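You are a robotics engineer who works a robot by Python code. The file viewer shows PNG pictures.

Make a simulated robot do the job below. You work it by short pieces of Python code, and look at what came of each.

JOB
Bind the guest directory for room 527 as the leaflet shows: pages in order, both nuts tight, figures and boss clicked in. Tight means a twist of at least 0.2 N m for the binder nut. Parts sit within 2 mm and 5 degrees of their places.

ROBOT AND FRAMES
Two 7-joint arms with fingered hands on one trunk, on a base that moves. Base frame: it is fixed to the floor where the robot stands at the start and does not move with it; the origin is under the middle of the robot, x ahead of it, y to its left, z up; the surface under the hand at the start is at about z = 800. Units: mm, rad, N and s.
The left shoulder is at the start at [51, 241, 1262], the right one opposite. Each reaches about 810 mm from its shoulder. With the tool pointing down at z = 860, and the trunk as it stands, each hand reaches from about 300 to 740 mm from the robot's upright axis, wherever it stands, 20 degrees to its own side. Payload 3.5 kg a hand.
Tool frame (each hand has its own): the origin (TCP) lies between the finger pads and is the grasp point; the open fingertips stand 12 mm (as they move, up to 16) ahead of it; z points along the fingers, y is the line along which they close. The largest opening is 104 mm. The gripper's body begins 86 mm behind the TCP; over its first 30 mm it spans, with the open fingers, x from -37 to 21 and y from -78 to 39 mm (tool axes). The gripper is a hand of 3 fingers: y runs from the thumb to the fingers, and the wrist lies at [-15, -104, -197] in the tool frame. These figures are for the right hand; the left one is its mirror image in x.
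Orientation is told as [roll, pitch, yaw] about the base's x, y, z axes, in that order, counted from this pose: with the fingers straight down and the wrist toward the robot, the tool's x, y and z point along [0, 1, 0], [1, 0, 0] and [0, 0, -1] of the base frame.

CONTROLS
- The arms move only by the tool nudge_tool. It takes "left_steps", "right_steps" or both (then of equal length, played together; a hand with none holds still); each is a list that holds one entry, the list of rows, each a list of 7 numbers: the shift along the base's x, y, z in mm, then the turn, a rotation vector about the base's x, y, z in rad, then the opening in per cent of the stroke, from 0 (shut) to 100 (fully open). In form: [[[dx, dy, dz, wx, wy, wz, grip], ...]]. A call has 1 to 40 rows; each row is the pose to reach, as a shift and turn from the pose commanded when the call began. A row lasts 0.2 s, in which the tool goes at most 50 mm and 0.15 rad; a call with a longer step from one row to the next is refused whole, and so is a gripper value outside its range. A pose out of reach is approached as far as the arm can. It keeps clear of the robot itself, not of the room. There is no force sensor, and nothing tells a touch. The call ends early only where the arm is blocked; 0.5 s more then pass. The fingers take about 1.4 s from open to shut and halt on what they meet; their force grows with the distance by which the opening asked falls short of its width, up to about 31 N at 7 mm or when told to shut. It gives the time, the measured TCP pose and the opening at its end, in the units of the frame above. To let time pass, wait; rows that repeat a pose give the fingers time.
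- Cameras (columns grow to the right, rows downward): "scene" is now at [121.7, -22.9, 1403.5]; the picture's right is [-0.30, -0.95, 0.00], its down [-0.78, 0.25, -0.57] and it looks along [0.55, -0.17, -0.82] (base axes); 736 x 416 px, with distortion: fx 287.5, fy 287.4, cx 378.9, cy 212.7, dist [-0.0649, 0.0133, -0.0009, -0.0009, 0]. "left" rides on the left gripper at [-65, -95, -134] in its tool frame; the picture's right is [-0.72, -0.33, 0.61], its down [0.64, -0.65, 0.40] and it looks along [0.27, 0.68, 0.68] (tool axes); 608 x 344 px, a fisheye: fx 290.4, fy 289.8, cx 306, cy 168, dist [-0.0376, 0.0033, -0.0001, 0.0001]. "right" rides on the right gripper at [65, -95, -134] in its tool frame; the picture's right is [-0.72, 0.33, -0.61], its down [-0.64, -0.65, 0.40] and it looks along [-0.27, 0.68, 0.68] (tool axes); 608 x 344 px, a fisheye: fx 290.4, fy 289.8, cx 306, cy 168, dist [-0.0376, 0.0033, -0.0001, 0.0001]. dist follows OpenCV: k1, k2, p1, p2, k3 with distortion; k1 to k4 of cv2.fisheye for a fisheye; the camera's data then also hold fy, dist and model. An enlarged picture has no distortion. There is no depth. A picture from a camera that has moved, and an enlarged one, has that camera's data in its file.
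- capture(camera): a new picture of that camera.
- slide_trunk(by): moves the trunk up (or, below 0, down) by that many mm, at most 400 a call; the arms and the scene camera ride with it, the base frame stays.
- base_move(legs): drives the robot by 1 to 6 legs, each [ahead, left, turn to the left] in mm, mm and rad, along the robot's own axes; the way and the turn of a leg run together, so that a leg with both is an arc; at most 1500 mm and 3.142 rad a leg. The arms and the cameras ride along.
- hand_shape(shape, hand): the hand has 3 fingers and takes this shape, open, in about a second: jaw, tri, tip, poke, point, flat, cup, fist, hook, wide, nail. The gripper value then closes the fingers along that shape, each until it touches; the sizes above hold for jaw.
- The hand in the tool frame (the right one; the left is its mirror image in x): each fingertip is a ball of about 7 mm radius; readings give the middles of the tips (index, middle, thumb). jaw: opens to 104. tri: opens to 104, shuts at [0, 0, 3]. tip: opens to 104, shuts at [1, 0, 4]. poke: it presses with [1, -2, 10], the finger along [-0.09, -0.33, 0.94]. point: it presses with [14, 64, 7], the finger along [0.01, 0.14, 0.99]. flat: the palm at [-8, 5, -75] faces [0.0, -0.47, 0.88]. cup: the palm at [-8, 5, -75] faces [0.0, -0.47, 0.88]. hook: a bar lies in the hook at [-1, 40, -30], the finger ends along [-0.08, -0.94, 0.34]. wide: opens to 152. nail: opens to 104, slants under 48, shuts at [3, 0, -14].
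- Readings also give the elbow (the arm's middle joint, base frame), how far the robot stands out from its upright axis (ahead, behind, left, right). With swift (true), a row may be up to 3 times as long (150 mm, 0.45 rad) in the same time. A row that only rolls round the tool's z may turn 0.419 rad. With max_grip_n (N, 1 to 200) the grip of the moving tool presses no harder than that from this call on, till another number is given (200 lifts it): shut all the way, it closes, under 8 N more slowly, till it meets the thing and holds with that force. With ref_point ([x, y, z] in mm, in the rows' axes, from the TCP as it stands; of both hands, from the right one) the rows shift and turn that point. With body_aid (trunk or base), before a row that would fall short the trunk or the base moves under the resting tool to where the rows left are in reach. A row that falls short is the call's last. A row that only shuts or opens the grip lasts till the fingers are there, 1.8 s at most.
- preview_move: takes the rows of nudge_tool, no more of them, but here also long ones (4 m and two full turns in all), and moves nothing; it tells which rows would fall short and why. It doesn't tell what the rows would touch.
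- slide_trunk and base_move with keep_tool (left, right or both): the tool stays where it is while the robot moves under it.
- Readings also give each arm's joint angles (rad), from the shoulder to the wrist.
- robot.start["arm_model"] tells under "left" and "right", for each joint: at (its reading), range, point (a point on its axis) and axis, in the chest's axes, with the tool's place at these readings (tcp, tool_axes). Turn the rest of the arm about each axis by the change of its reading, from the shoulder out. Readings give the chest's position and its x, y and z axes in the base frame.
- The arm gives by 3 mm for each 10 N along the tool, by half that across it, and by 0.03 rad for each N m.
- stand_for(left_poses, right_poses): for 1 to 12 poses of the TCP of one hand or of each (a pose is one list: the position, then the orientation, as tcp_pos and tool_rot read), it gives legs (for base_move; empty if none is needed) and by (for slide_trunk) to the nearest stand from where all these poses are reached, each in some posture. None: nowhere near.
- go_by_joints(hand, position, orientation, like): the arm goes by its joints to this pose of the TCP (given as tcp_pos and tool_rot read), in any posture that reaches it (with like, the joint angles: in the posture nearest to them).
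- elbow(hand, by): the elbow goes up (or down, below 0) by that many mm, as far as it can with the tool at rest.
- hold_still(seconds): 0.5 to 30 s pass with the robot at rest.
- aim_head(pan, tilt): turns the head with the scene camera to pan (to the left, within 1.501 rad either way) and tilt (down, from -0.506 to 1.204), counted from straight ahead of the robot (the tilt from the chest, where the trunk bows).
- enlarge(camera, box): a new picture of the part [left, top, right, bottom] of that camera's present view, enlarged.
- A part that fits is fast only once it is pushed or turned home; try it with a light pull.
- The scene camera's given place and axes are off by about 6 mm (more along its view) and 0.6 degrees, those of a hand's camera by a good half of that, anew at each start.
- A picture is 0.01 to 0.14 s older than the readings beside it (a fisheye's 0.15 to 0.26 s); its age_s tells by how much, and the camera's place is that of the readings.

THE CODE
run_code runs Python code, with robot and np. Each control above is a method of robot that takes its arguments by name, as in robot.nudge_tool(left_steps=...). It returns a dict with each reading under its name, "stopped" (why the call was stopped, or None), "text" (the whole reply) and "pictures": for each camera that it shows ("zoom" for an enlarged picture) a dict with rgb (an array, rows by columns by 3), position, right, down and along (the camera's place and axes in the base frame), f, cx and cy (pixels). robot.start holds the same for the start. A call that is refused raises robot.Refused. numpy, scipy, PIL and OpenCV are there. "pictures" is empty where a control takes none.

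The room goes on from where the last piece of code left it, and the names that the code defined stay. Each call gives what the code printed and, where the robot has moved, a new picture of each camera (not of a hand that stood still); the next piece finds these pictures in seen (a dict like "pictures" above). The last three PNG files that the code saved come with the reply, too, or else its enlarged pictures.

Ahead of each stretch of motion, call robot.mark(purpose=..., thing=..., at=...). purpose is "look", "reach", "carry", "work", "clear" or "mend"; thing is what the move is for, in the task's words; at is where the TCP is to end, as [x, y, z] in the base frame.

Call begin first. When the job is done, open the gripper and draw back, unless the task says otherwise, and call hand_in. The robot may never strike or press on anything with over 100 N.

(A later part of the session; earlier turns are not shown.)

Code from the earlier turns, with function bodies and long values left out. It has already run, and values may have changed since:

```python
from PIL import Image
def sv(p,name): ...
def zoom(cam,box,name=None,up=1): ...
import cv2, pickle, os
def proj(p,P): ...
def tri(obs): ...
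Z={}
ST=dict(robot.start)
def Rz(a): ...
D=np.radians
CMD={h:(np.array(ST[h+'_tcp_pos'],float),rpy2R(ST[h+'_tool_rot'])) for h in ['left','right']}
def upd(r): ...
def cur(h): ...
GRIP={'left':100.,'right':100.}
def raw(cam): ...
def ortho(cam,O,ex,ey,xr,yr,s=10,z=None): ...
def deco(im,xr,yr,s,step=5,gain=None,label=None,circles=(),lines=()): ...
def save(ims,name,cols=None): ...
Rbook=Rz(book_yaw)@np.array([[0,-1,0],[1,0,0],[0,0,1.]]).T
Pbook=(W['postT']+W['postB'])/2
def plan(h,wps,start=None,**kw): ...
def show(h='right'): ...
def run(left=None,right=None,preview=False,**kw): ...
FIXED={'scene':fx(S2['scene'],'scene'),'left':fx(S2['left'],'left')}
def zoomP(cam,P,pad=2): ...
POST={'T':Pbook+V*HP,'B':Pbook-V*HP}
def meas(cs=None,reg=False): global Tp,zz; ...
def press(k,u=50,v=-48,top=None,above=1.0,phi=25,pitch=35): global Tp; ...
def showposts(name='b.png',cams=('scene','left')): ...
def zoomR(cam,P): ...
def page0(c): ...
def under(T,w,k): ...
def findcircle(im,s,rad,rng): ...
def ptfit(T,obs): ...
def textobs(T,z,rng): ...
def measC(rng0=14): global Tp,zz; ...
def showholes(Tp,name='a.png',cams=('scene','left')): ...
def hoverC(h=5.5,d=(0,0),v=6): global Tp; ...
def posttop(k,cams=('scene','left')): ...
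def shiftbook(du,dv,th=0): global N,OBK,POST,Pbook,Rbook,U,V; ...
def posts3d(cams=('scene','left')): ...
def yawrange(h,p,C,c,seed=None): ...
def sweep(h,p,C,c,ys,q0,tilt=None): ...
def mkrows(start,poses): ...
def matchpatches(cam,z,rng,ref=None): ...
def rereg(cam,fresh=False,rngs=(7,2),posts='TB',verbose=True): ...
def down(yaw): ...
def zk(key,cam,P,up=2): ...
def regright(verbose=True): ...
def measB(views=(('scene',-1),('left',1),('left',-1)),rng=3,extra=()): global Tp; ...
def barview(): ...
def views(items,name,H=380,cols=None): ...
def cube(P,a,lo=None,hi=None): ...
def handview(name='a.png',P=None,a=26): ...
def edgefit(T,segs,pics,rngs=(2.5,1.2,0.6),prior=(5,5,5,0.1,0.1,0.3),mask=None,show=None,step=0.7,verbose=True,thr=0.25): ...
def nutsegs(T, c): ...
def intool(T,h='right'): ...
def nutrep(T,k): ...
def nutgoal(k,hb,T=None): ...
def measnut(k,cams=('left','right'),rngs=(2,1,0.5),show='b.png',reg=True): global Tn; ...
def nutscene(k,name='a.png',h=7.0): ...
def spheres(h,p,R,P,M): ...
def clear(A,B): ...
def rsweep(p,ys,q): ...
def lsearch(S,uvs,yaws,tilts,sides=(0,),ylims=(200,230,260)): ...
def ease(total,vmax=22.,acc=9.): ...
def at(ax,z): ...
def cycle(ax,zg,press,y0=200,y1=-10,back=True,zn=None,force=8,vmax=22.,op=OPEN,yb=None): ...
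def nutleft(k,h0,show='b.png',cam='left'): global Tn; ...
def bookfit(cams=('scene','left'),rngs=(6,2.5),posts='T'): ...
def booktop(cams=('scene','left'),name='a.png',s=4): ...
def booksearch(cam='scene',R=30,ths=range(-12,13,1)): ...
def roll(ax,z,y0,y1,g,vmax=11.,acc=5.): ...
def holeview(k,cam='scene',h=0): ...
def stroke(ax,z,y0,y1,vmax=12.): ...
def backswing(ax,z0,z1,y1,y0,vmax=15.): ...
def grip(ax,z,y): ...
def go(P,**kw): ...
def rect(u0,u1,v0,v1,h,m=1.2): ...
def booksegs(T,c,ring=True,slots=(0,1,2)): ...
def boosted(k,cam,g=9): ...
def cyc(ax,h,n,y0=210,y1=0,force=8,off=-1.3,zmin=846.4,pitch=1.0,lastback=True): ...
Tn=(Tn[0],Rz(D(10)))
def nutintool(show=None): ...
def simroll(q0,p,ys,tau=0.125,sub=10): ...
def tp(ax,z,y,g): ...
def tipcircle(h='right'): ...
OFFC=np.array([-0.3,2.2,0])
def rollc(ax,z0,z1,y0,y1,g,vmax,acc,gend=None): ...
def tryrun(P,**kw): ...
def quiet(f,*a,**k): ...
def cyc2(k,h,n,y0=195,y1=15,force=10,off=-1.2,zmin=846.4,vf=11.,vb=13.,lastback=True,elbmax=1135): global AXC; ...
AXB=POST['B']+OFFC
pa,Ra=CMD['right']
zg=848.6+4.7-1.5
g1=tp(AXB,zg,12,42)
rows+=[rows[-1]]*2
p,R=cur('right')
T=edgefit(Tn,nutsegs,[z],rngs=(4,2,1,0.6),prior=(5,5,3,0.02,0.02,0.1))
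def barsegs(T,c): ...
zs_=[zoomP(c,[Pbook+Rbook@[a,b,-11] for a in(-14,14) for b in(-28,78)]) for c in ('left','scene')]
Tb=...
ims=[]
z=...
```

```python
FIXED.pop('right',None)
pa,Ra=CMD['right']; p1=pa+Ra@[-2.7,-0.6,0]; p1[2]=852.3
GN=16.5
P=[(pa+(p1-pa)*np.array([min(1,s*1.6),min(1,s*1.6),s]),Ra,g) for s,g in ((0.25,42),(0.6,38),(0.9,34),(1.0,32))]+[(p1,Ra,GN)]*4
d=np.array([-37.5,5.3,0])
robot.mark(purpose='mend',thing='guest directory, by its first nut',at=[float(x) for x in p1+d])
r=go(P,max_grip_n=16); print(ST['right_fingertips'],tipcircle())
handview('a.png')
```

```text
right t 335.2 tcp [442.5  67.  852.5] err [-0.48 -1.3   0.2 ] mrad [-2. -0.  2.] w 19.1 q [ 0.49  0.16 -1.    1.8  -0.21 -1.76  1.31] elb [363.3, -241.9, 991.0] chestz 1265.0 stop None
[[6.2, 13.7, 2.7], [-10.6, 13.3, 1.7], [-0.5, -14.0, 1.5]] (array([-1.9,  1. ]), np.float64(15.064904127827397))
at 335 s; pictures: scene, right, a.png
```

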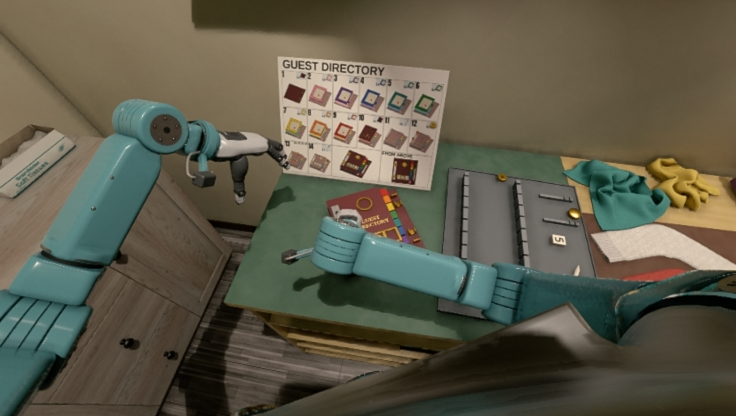

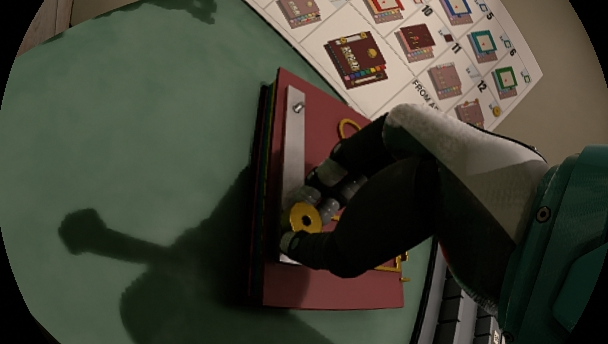

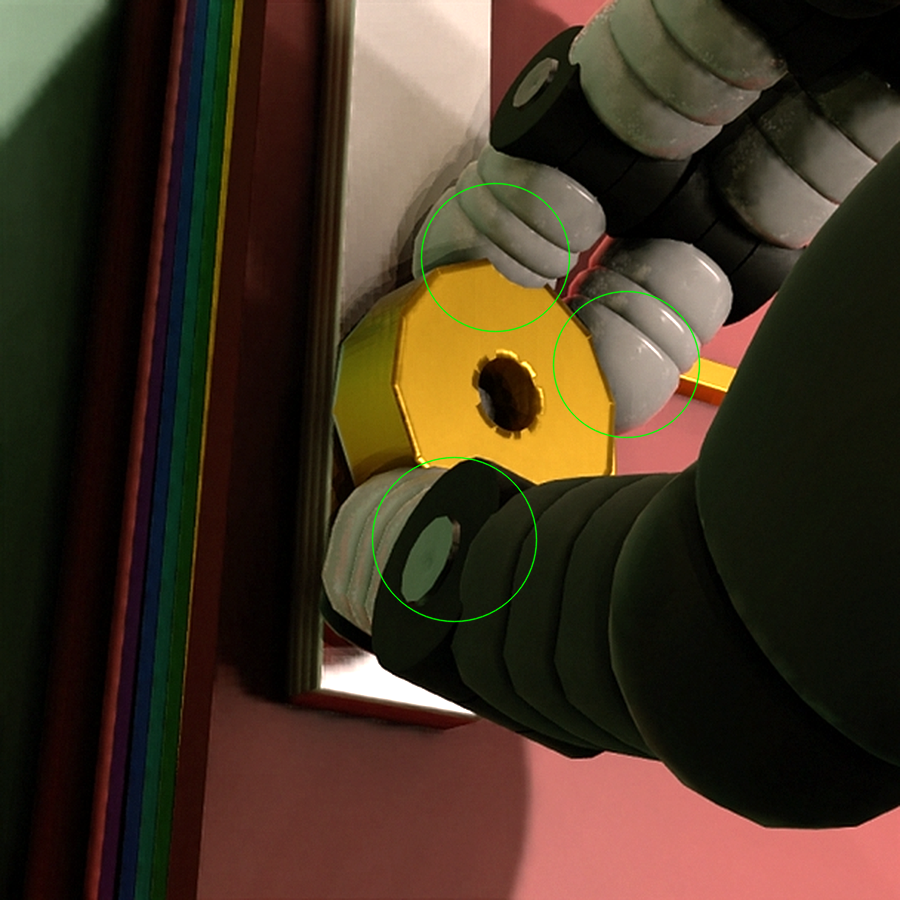

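```python
pa,Ra=CMD['right']
P=[(pa+d*s,Ra,GN) for s in ease(1.0,0.14,0.04)]; P+=[P[-1]]
r=go(P); print(ST['right_fingertips'],tipcircle())
if 14<ST['right_grip_width']<24:
    pb=pa+d; P=[(pb+[2,0,0],Ra,40)]*3+[(pb+[2,0,h],Ra,40) for h in (6,16,26,32,32)]
    robot.mark(purpose='clear',thing='first binder nut',at=[float(x) for x in P[-1][0]])
    r=go(P)
    r=upd(robot.hand_shape(shape='poke',hand='right')); show('right'); print(ST['right_fingertips'],ST['right_shape'])
booksearch(cam='left',R=45,ths=range(-2,12,1)); bookfit(cams=('left','scene'),rngs=(3,2)); print(posttop('T'))
nutleft('B',4.6,'b.png'); sv(raw('left'),'a.png')
```

```text
right t 337.8 tcp [409.5  72.9 853.3] err [ 4.02 -0.7   1.  ] mrad [ 0. -5. -1.] w 19.5 q [ 0.46  0.1  -1.05  1.82 -0.28 -1.81  1.35] elb [345.5, -233.9, 987.8] chestz 1264.8 stop None
[[6.4, 16.9, 4.6], [-10.8, 16.7, 4.3], [0.4, -12.0, 1.3]] (array([-2.05,  3.58]), np.float64(15.771590525807214))
right t 339.6 tcp [408.   71.8 884.9] err [ 0.52 -1.8   0.6 ] mrad [-1.  1.  1.] w 41.1 q [ 0.5   0.1  -1.04  1.89 -0.25 -1.91  1.31] elb [355.3, -227.8, 990.0] chestz 1264.0 stop None
right t 341.2 tcp [407.9  71.8 884.7] err [ 0.42 -1.8   0.4 ] mrad [-1.  1.  1.] w 0.0 q [ 0.5   0.1  -1.04  1.89 -0.25 -1.91  1.31] elb [355.3, -227.8, 990.0] chestz 1264.0 stop None
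[[0.9, 3.7, 3.0], [-8.9, -3.0, -42.7], [12.3, 0.3, -38.5]] poke
search 0.63 1 [-20.68 -19.12   0.  ]
11 du,dv,deg [-0.11 -0.13] 0.26 res [0.24 0.14 0.08 0.59 0.26 0.13 0.14 0.09 0.23 0.23 0.53]
11 du,dv,deg [ 0.01 -0.01] 0.01 res [0.23 0.11 0.1  0.53 0.3  0.13 0.12 0.09 0.24 0.23 0.57]
Pbook [455.61 101.17 848.58] yaw 37.58 B [416.06  70.74 848.58] T [495.16 131.6  848.58]
[(np.float64(0.62), np.float64(-2.08)), (np.float64(-0.72), np.float64(-0.78))]
edgefit n [126] inl 0.79 med 0.082
nut top rel. post top [ 3.16 -1.84 -2.43] bottom [  2.59  -1.63 -11.56] lean u,v deg [ 3.53 -1.3 ] corner dir 20.0
height if centred 3.21 across [-0.24 -0.73]
at 341 s; pictures: scene, right, b.png, a.png
```

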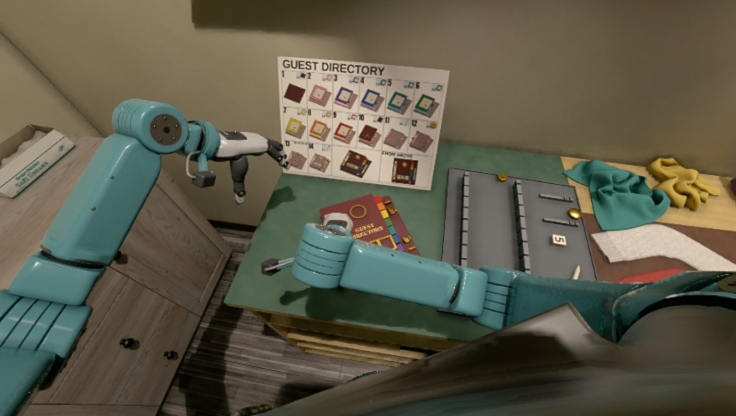

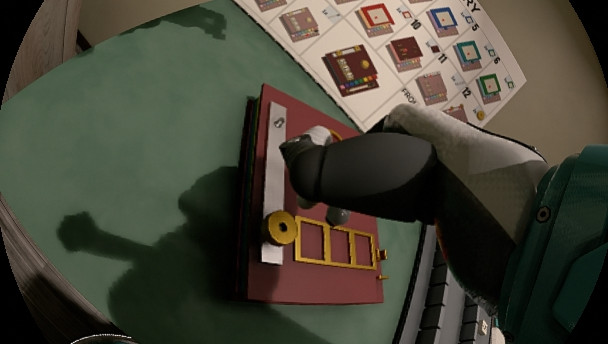

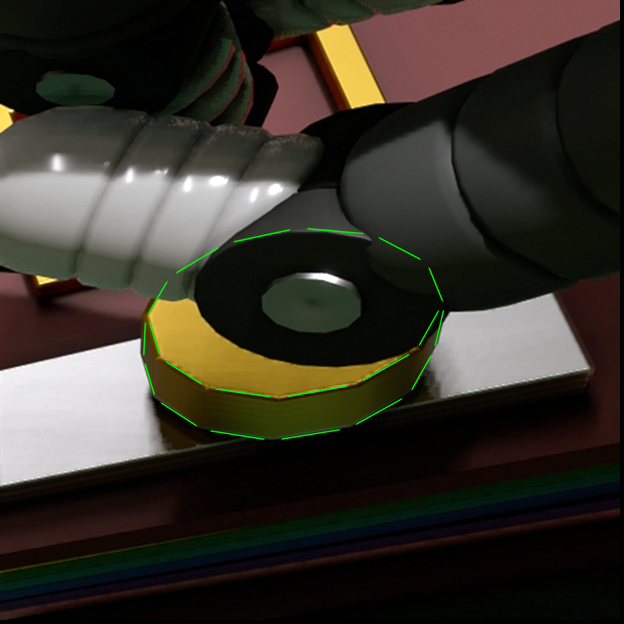

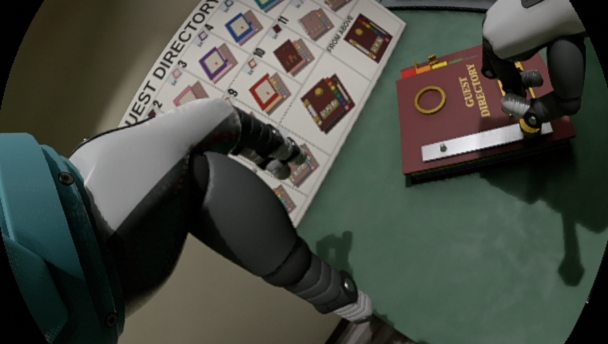

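```python
pa,Ra=CMD['right']; AXB=POST['B']+OFFC; RS=8.5; a0=D(-50)
TIP=np.array([1.0,1.5,3.0])
def tipat(ax,a,z,r=RS): return (np.array([ax[0]+r*np.cos(a),ax[1]+r*np.sin(a),z+7])-Ra@TIP,Ra,100)
g=tipat(AXB,a0,858.5)
robot.mark(purpose='reach',thing='first binder nut',at=[float(x) for x in g[0]])
rows=plan('right',[dict(p=g[0],R=Ra,g=GRIP['right'],v=7)],vend=3,acc=4); rows+=[rows[-1]]
print(GRIP,rows[0])
r=run(right=rows); print(ST['right_fingertips'])
handview('a.png',P=POST['B']+[0,0,8])
views([('left',cube(POST['B']+[0,0,8],22,-10,10))],'b.png',700)
```

```text
{'left': 100.0, 'right': 40.0} [2.57087176375029, -1.74182917312595, -3.2519341348129274, 0.0, 0.0, 0.0, 40.0]
right t 342.4 tcp [420.1  64.5 867.6] err [ 0.13 -0.64 -0.9 ] mrad [-1.  1.  1.] w 0.0 q [ 0.48  0.14 -1.03  1.88 -0.24 -1.84  1.31] elb [356.4, -238.3, 987.2] chestz 1264.0 stop None
[[2.3, 0.1, 3.1], [-9.7, -4.3, -47.2], [6.3, -4.0, -40.8]]
at 342 s; pictures: scene, right, a.png, b.png
```

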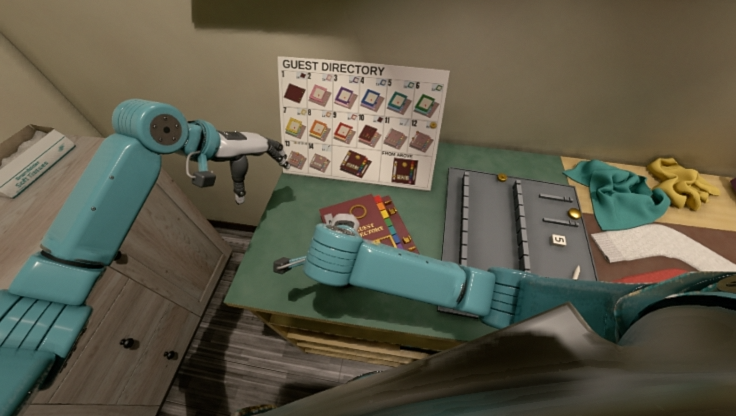

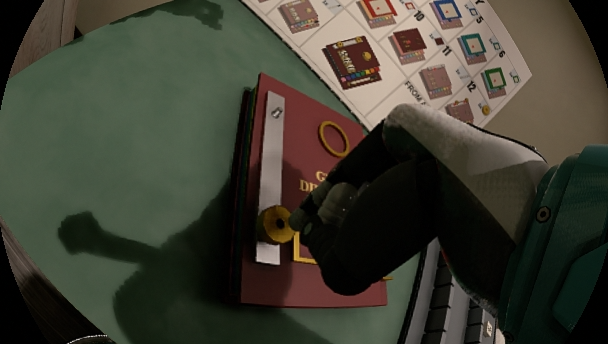

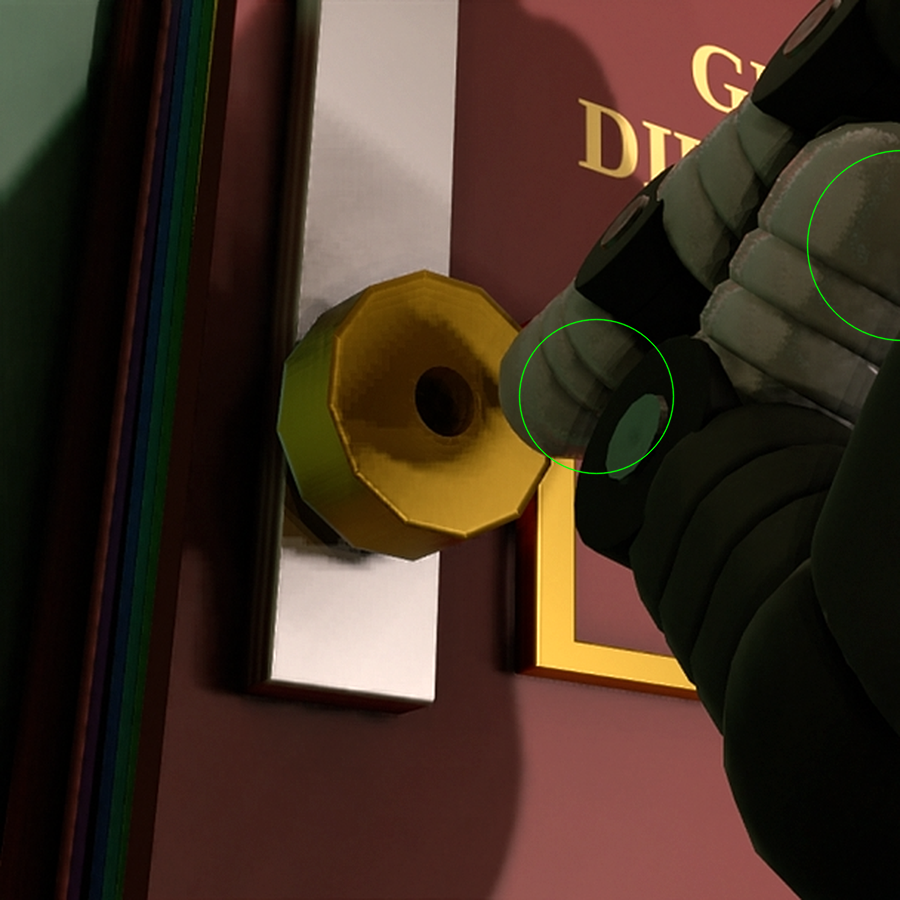

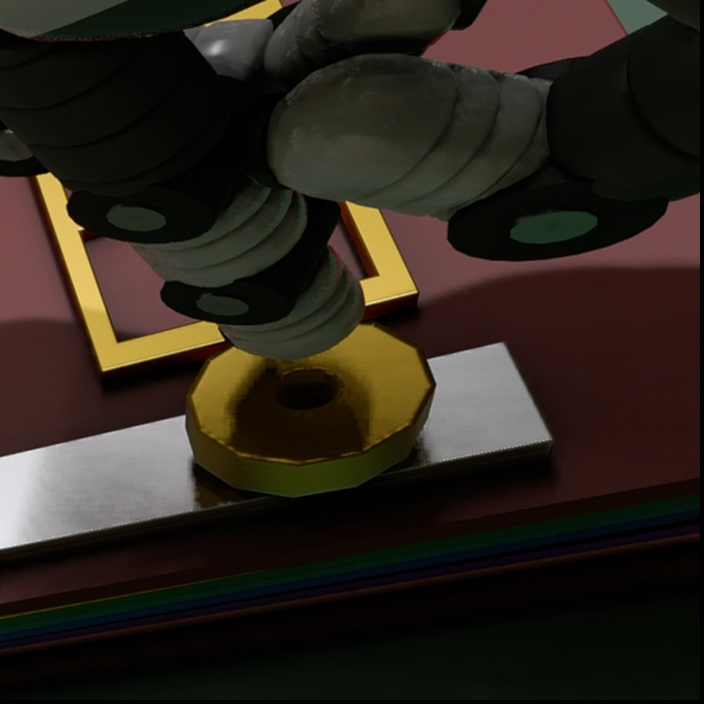

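```python
bookfit(cams=('left','scene'),rngs=(2,))
Tn=(POST['B']+[0,0,4.7],Rz(D(20)))
zl=zoomP('left',cube(POST['B']+[0,0,8],22,-10,10)); zr=zoomR('right',cube(POST['B']+[0,0,8],26,-8,8))
Tl=edgefit(Tn,nutsegs,[zoomP('left',cube(Tn[0],16,-12,2))],rngs=(1.5,0.8,0.5),prior=(3,3,0.3,0.01,0.01,0.3)); nutrep(Tl,'B')
Tr=edgefit((Tn[0]+OFFC,Tl[1]),nutsegs,[zr],rngs=(3,1.5,0.8,0.5),prior=(4,4,2,0.01,0.01,0.1),show='a.png'); print('right sees nut at',Tr[0])
zr2=dict(zr); zr2['position']=zr['position']+Tl[0]-Tr[0]
sl=700/zl['rgb'].shape[0]; sr=900/zr['rgb'].shape[0]
Bc,e=tri([(zl,np.array([[295.,291]])/sl),(zr2,np.array([[572.,392]])/sr)]); print('ball rel nut top',Bc-Tl[0],e)
print('commanded ball rel',CMD['right'][0]+Ra@TIP-at(AXB,853.3))
```

```text
9 du,dv,deg [-0.06  0.04] -0.02 res [0.23 0.11 0.1  0.52 0.31 0.14 0.2  0.2  0.55]
Pbook [455.6  101.24 848.58] yaw 37.55 B [416.04  70.83 848.58] T [495.16 131.66 848.58]
edgefit n [143] inl 0.8 med 0.07
nut top rel. post top [ 0.86 -1.18  2.06] bottom [ 0.29 -0.82 -7.06] lean u,v deg [ 3.58 -2.25] corner dir 21.2
edgefit n [134] inl 0.85 med 0.048
right sees nut at [417.95  73.47 848.74]
ball rel nut top [ 5.19 -7.42 10.72] [1.34, 1.34]
commanded ball rel [ 5.46 -6.51 12.2 ]
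at 342 s; pictures: a.png
```

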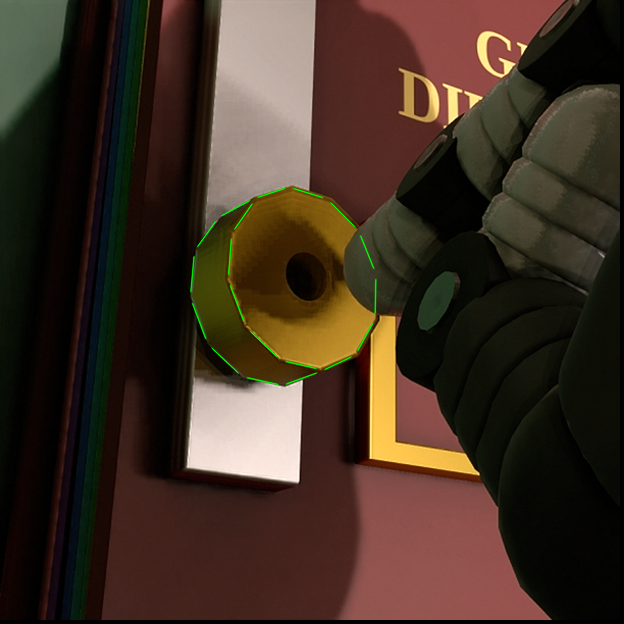

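```python
def overlay(z,T,segs,H=800,gain=2.5,col=(0,255,0)):
    k=H/z['rgb'].shape[0]; im=np.clip(cv2.resize(z['rgb'],None,fx=k,fy=k,interpolation=cv2.INTER_CUBIC).astype(float)*gain,0,255).astype(np.uint8)
    for a,b in segs(T,z['position']):
        e=((proj(z,T[0]+np.array([a,b],float)@T[1].T)+.5)*k-.5)*16; cv2.line(im,tuple(int(x) for x in e[0]),tuple(int(x) for x in e[1]),col,1,cv2.LINE_AA,4)
    return im
z=zoomP('left',cube(POST['B']+[0,0,4],15,-12,2))
save([overlay(z,(POST['B']+Rbook@[-0.7,-0.7,4.7],Rz(D(21))),nutsegs),boosted('B','left',14)],'a.png')
```

```text
at 342 s; pictures: a.png
```

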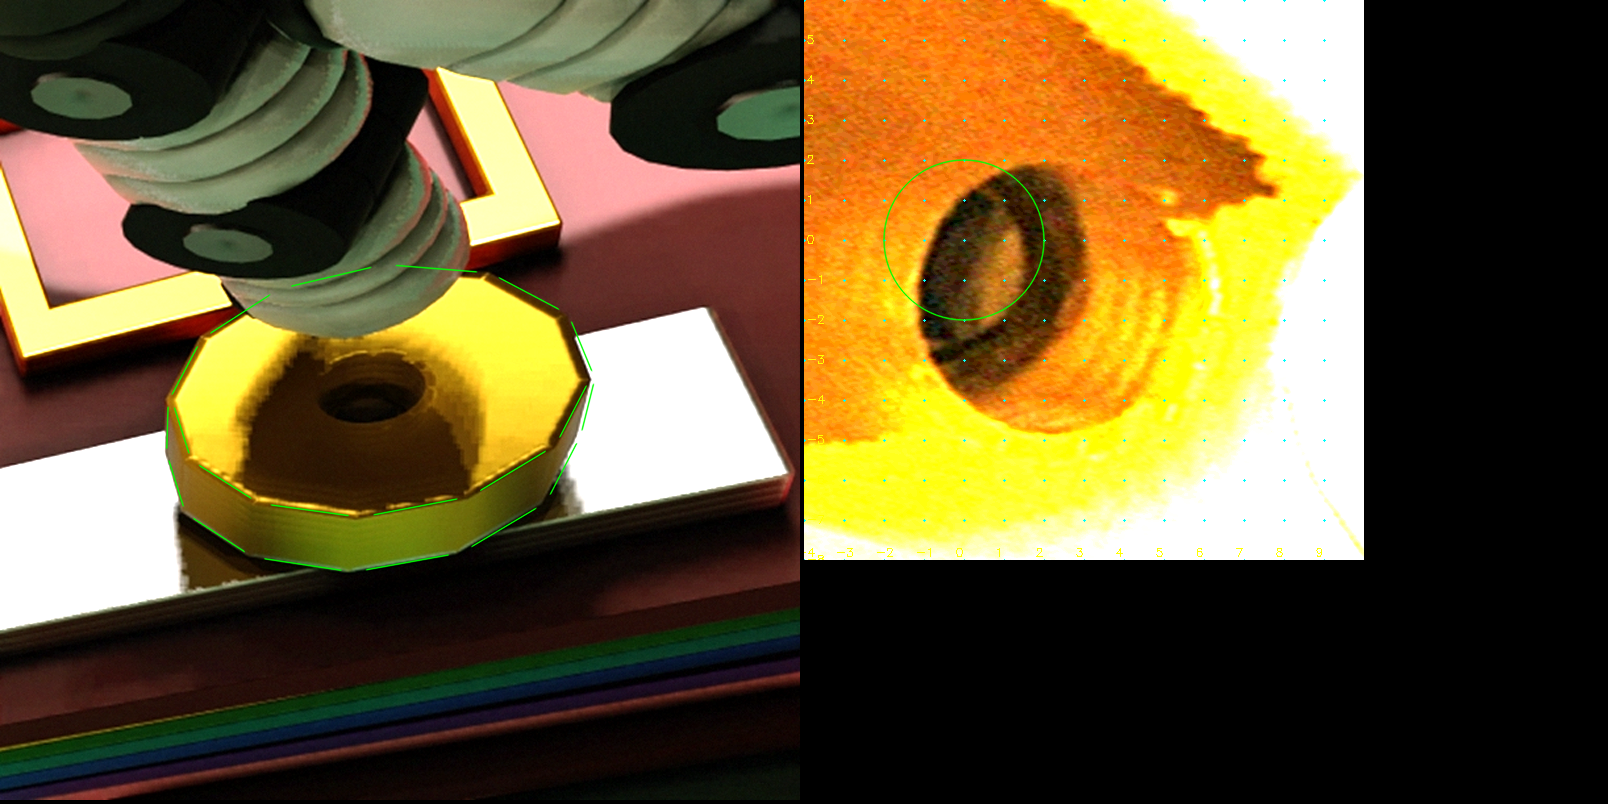

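```python
GP=GRIP['right']
def tipat(ax,a,z,r=RS): return (np.array([ax[0]+r*np.cos(a),ax[1]+r*np.sin(a),z+7])-Ra@TIP,Ra,GP)
def stir(ax,a0,z0,deg,r=9.0,step=26.,pitch=1.0):
    A=ease(-deg,step,10); return [tipat(ax,a0+D(a),z0+a/360*pitch,r) for a in A]
zt=850.8
P=[tipat(AXB,a0,z) for z in (855.5,853,zt)]+stir(AXB,a0,zt,360); P+=[P[-1]]
robot.mark(purpose='work',thing='first binder nut',at=[float(x) for x in P[-1][0]])
r=go(P); print(ST['right_fingertips'])
bookfit(cams=('left','scene'),rngs=(4,2))
z=zoomP('left',cube(POST['B']+[0,0,4],15,-12,2))
save([overlay(z,(POST['B']+Rbook@[-0.7,-0.7,3.7],Rz(D(21))),nutsegs),boosted('B','left',14)],'a.png')
handview('b.png',P=POST['B']+[0,0,8])
```

```text
right t 346.9 tcp [415.3  69.4 864.4] err [-4.99  4.64  4.6 ] mrad [11.  3.  9.] w 0.0 q [ 0.47  0.14 -1.03  1.87 -0.24 -1.82  1.33] elb [354.0, -238.6, 989.6] chestz 1263.8 stop None
[[3.2, -4.1, 2.0], [-9.7, -4.3, -47.2], [5.9, -4.0, -41.2]]
8 du,dv,deg [-3.23  1.94] -0.85 res [0.14 0.16 0.08 0.51 0.25 0.27 0.15 0.33]
9 du,dv,deg [-0.04  0.05] -0.07 res [0.11 0.1  0.1  0.42 0.27 0.3  0.07 0.13 0.37]
Pbook [455.19 105.04 848.58] yaw 36.64 B [415.15  75.27 848.58] T [495.23 134.82 848.58]
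at 347 s; pictures: scene, right, a.png, b.png
```

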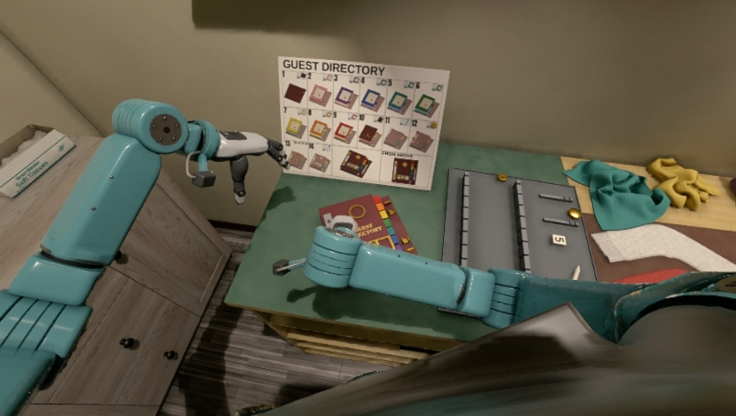

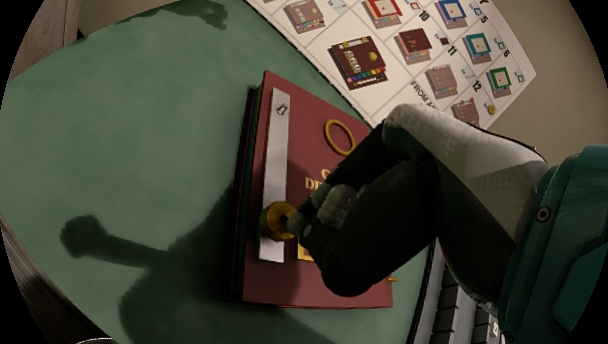

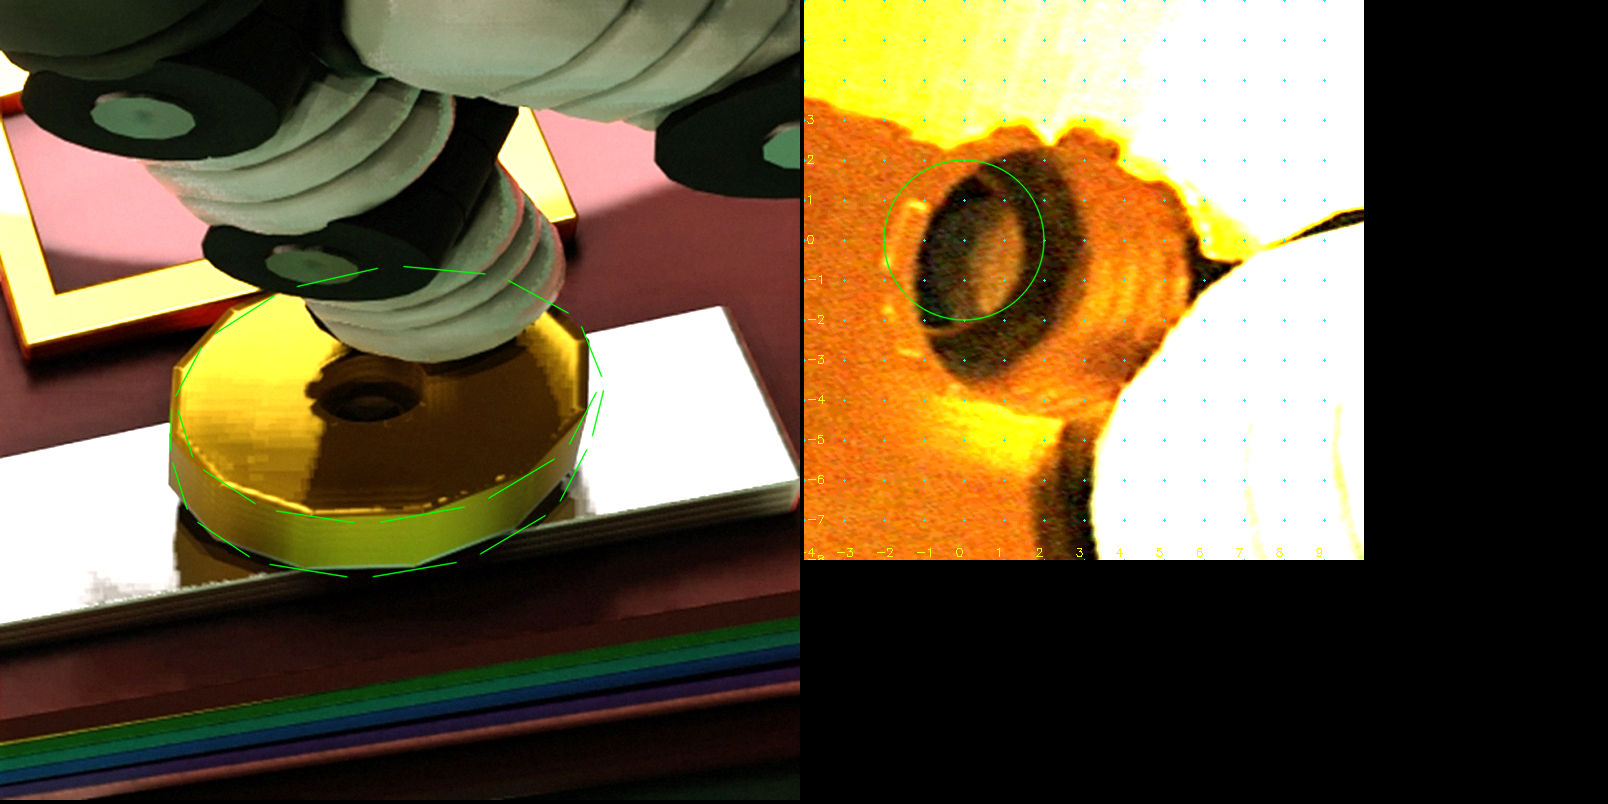

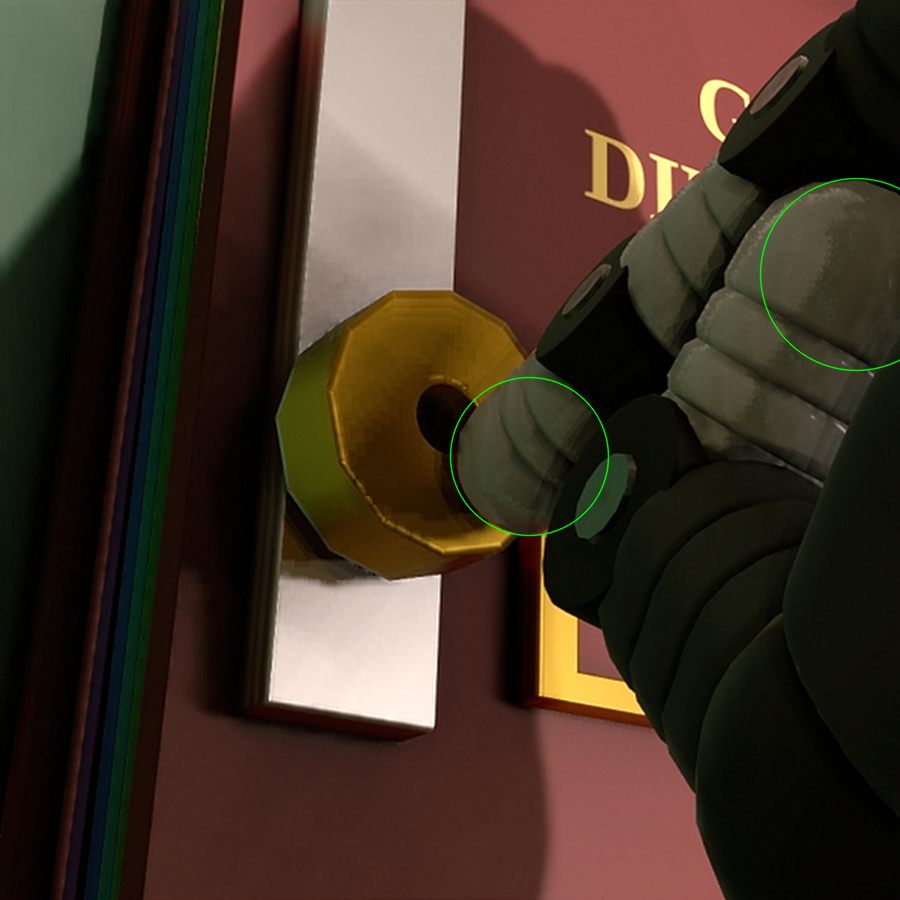

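```python
sv(raw('left'),'c.png')
z=zoom('left',[290,70,365,140],'a.png',2); Z['fin']=z
z=zoom('right',[322,32,392,98],'b.png',2); Z['finr']=z
```

```text
at 347 s; pictures: c.png, a.png, b.png
```

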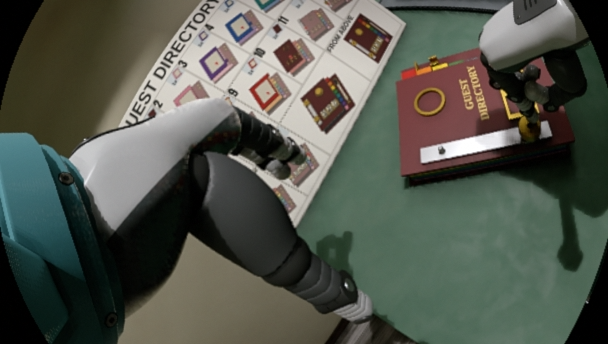

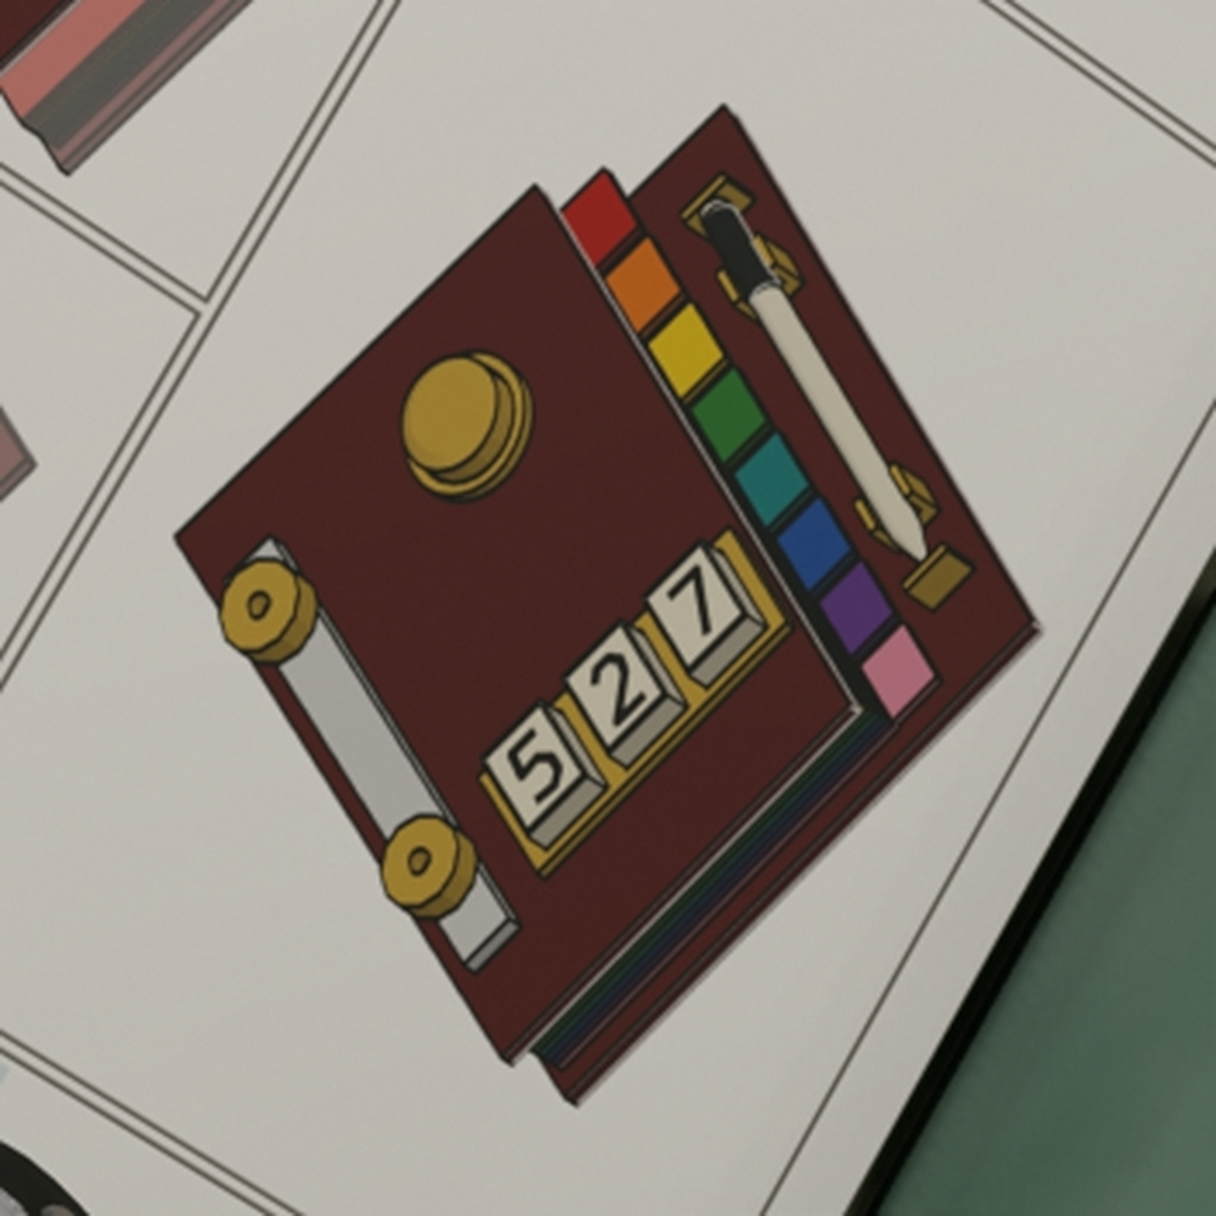

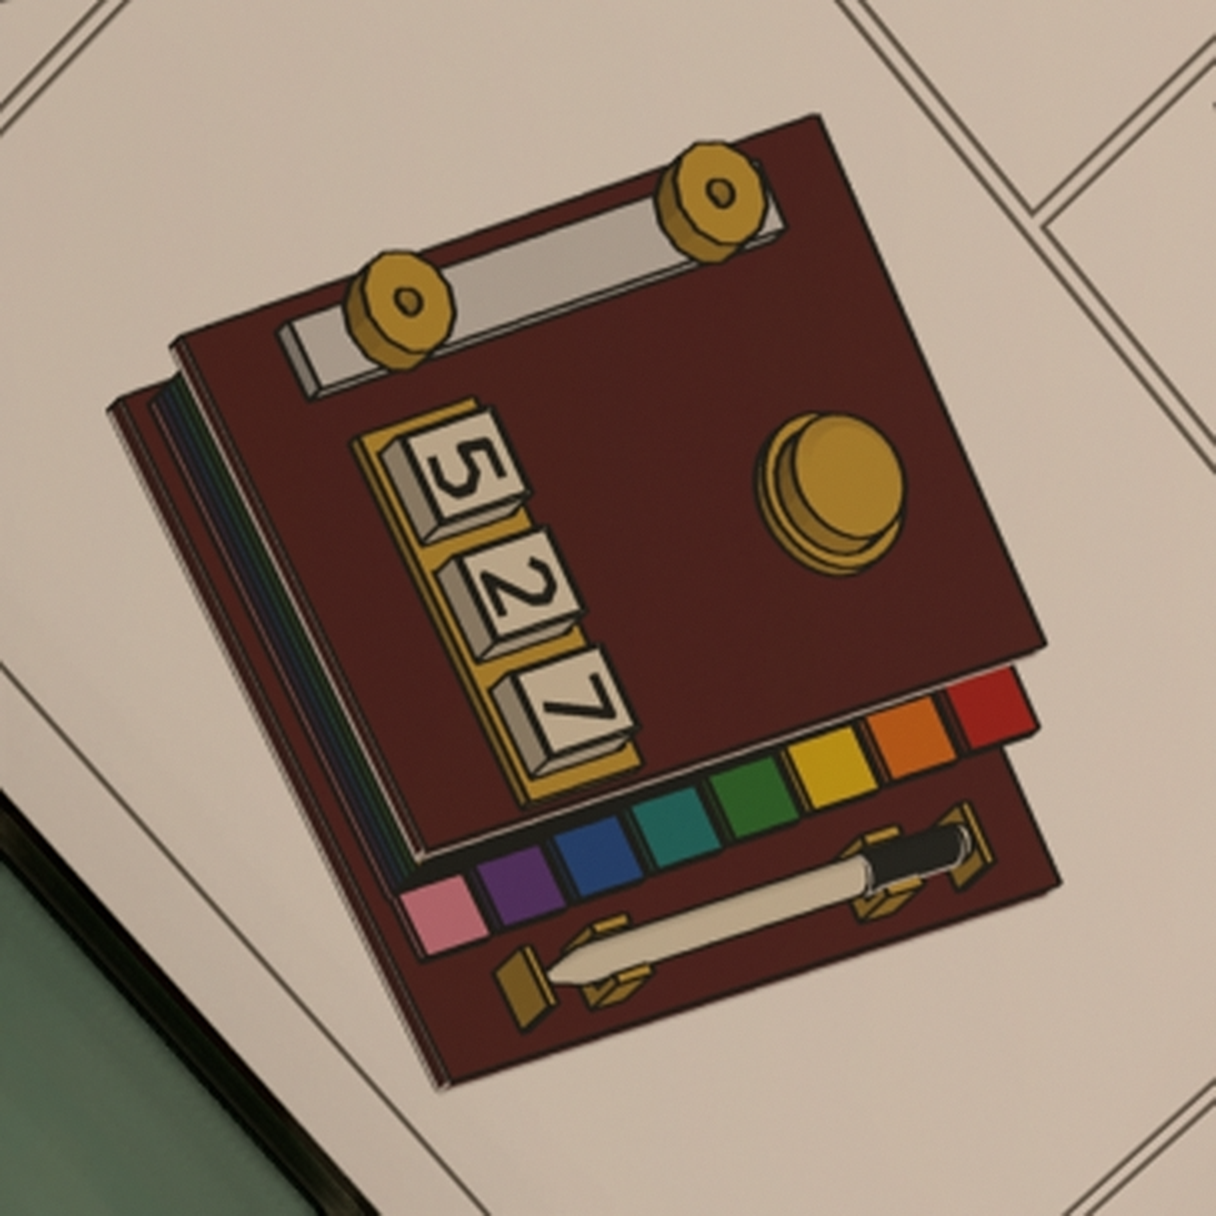

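```python
z=Z['finr']; im=Image.fromarray(z['rgb']); print(im.size)
im.crop((40,110,250,230)).resize((1680,960),Image.LANCZOS).save('a.png')
im.crop((300,45,440,150)).resize((1120,840),Image.LANCZOS).save('b.png')
z2=zoom('right',[325,42,351,68],'c.png',2)
```

```text
(608, 608)
at 347 s; pictures: a.png, b.png, c.png
```

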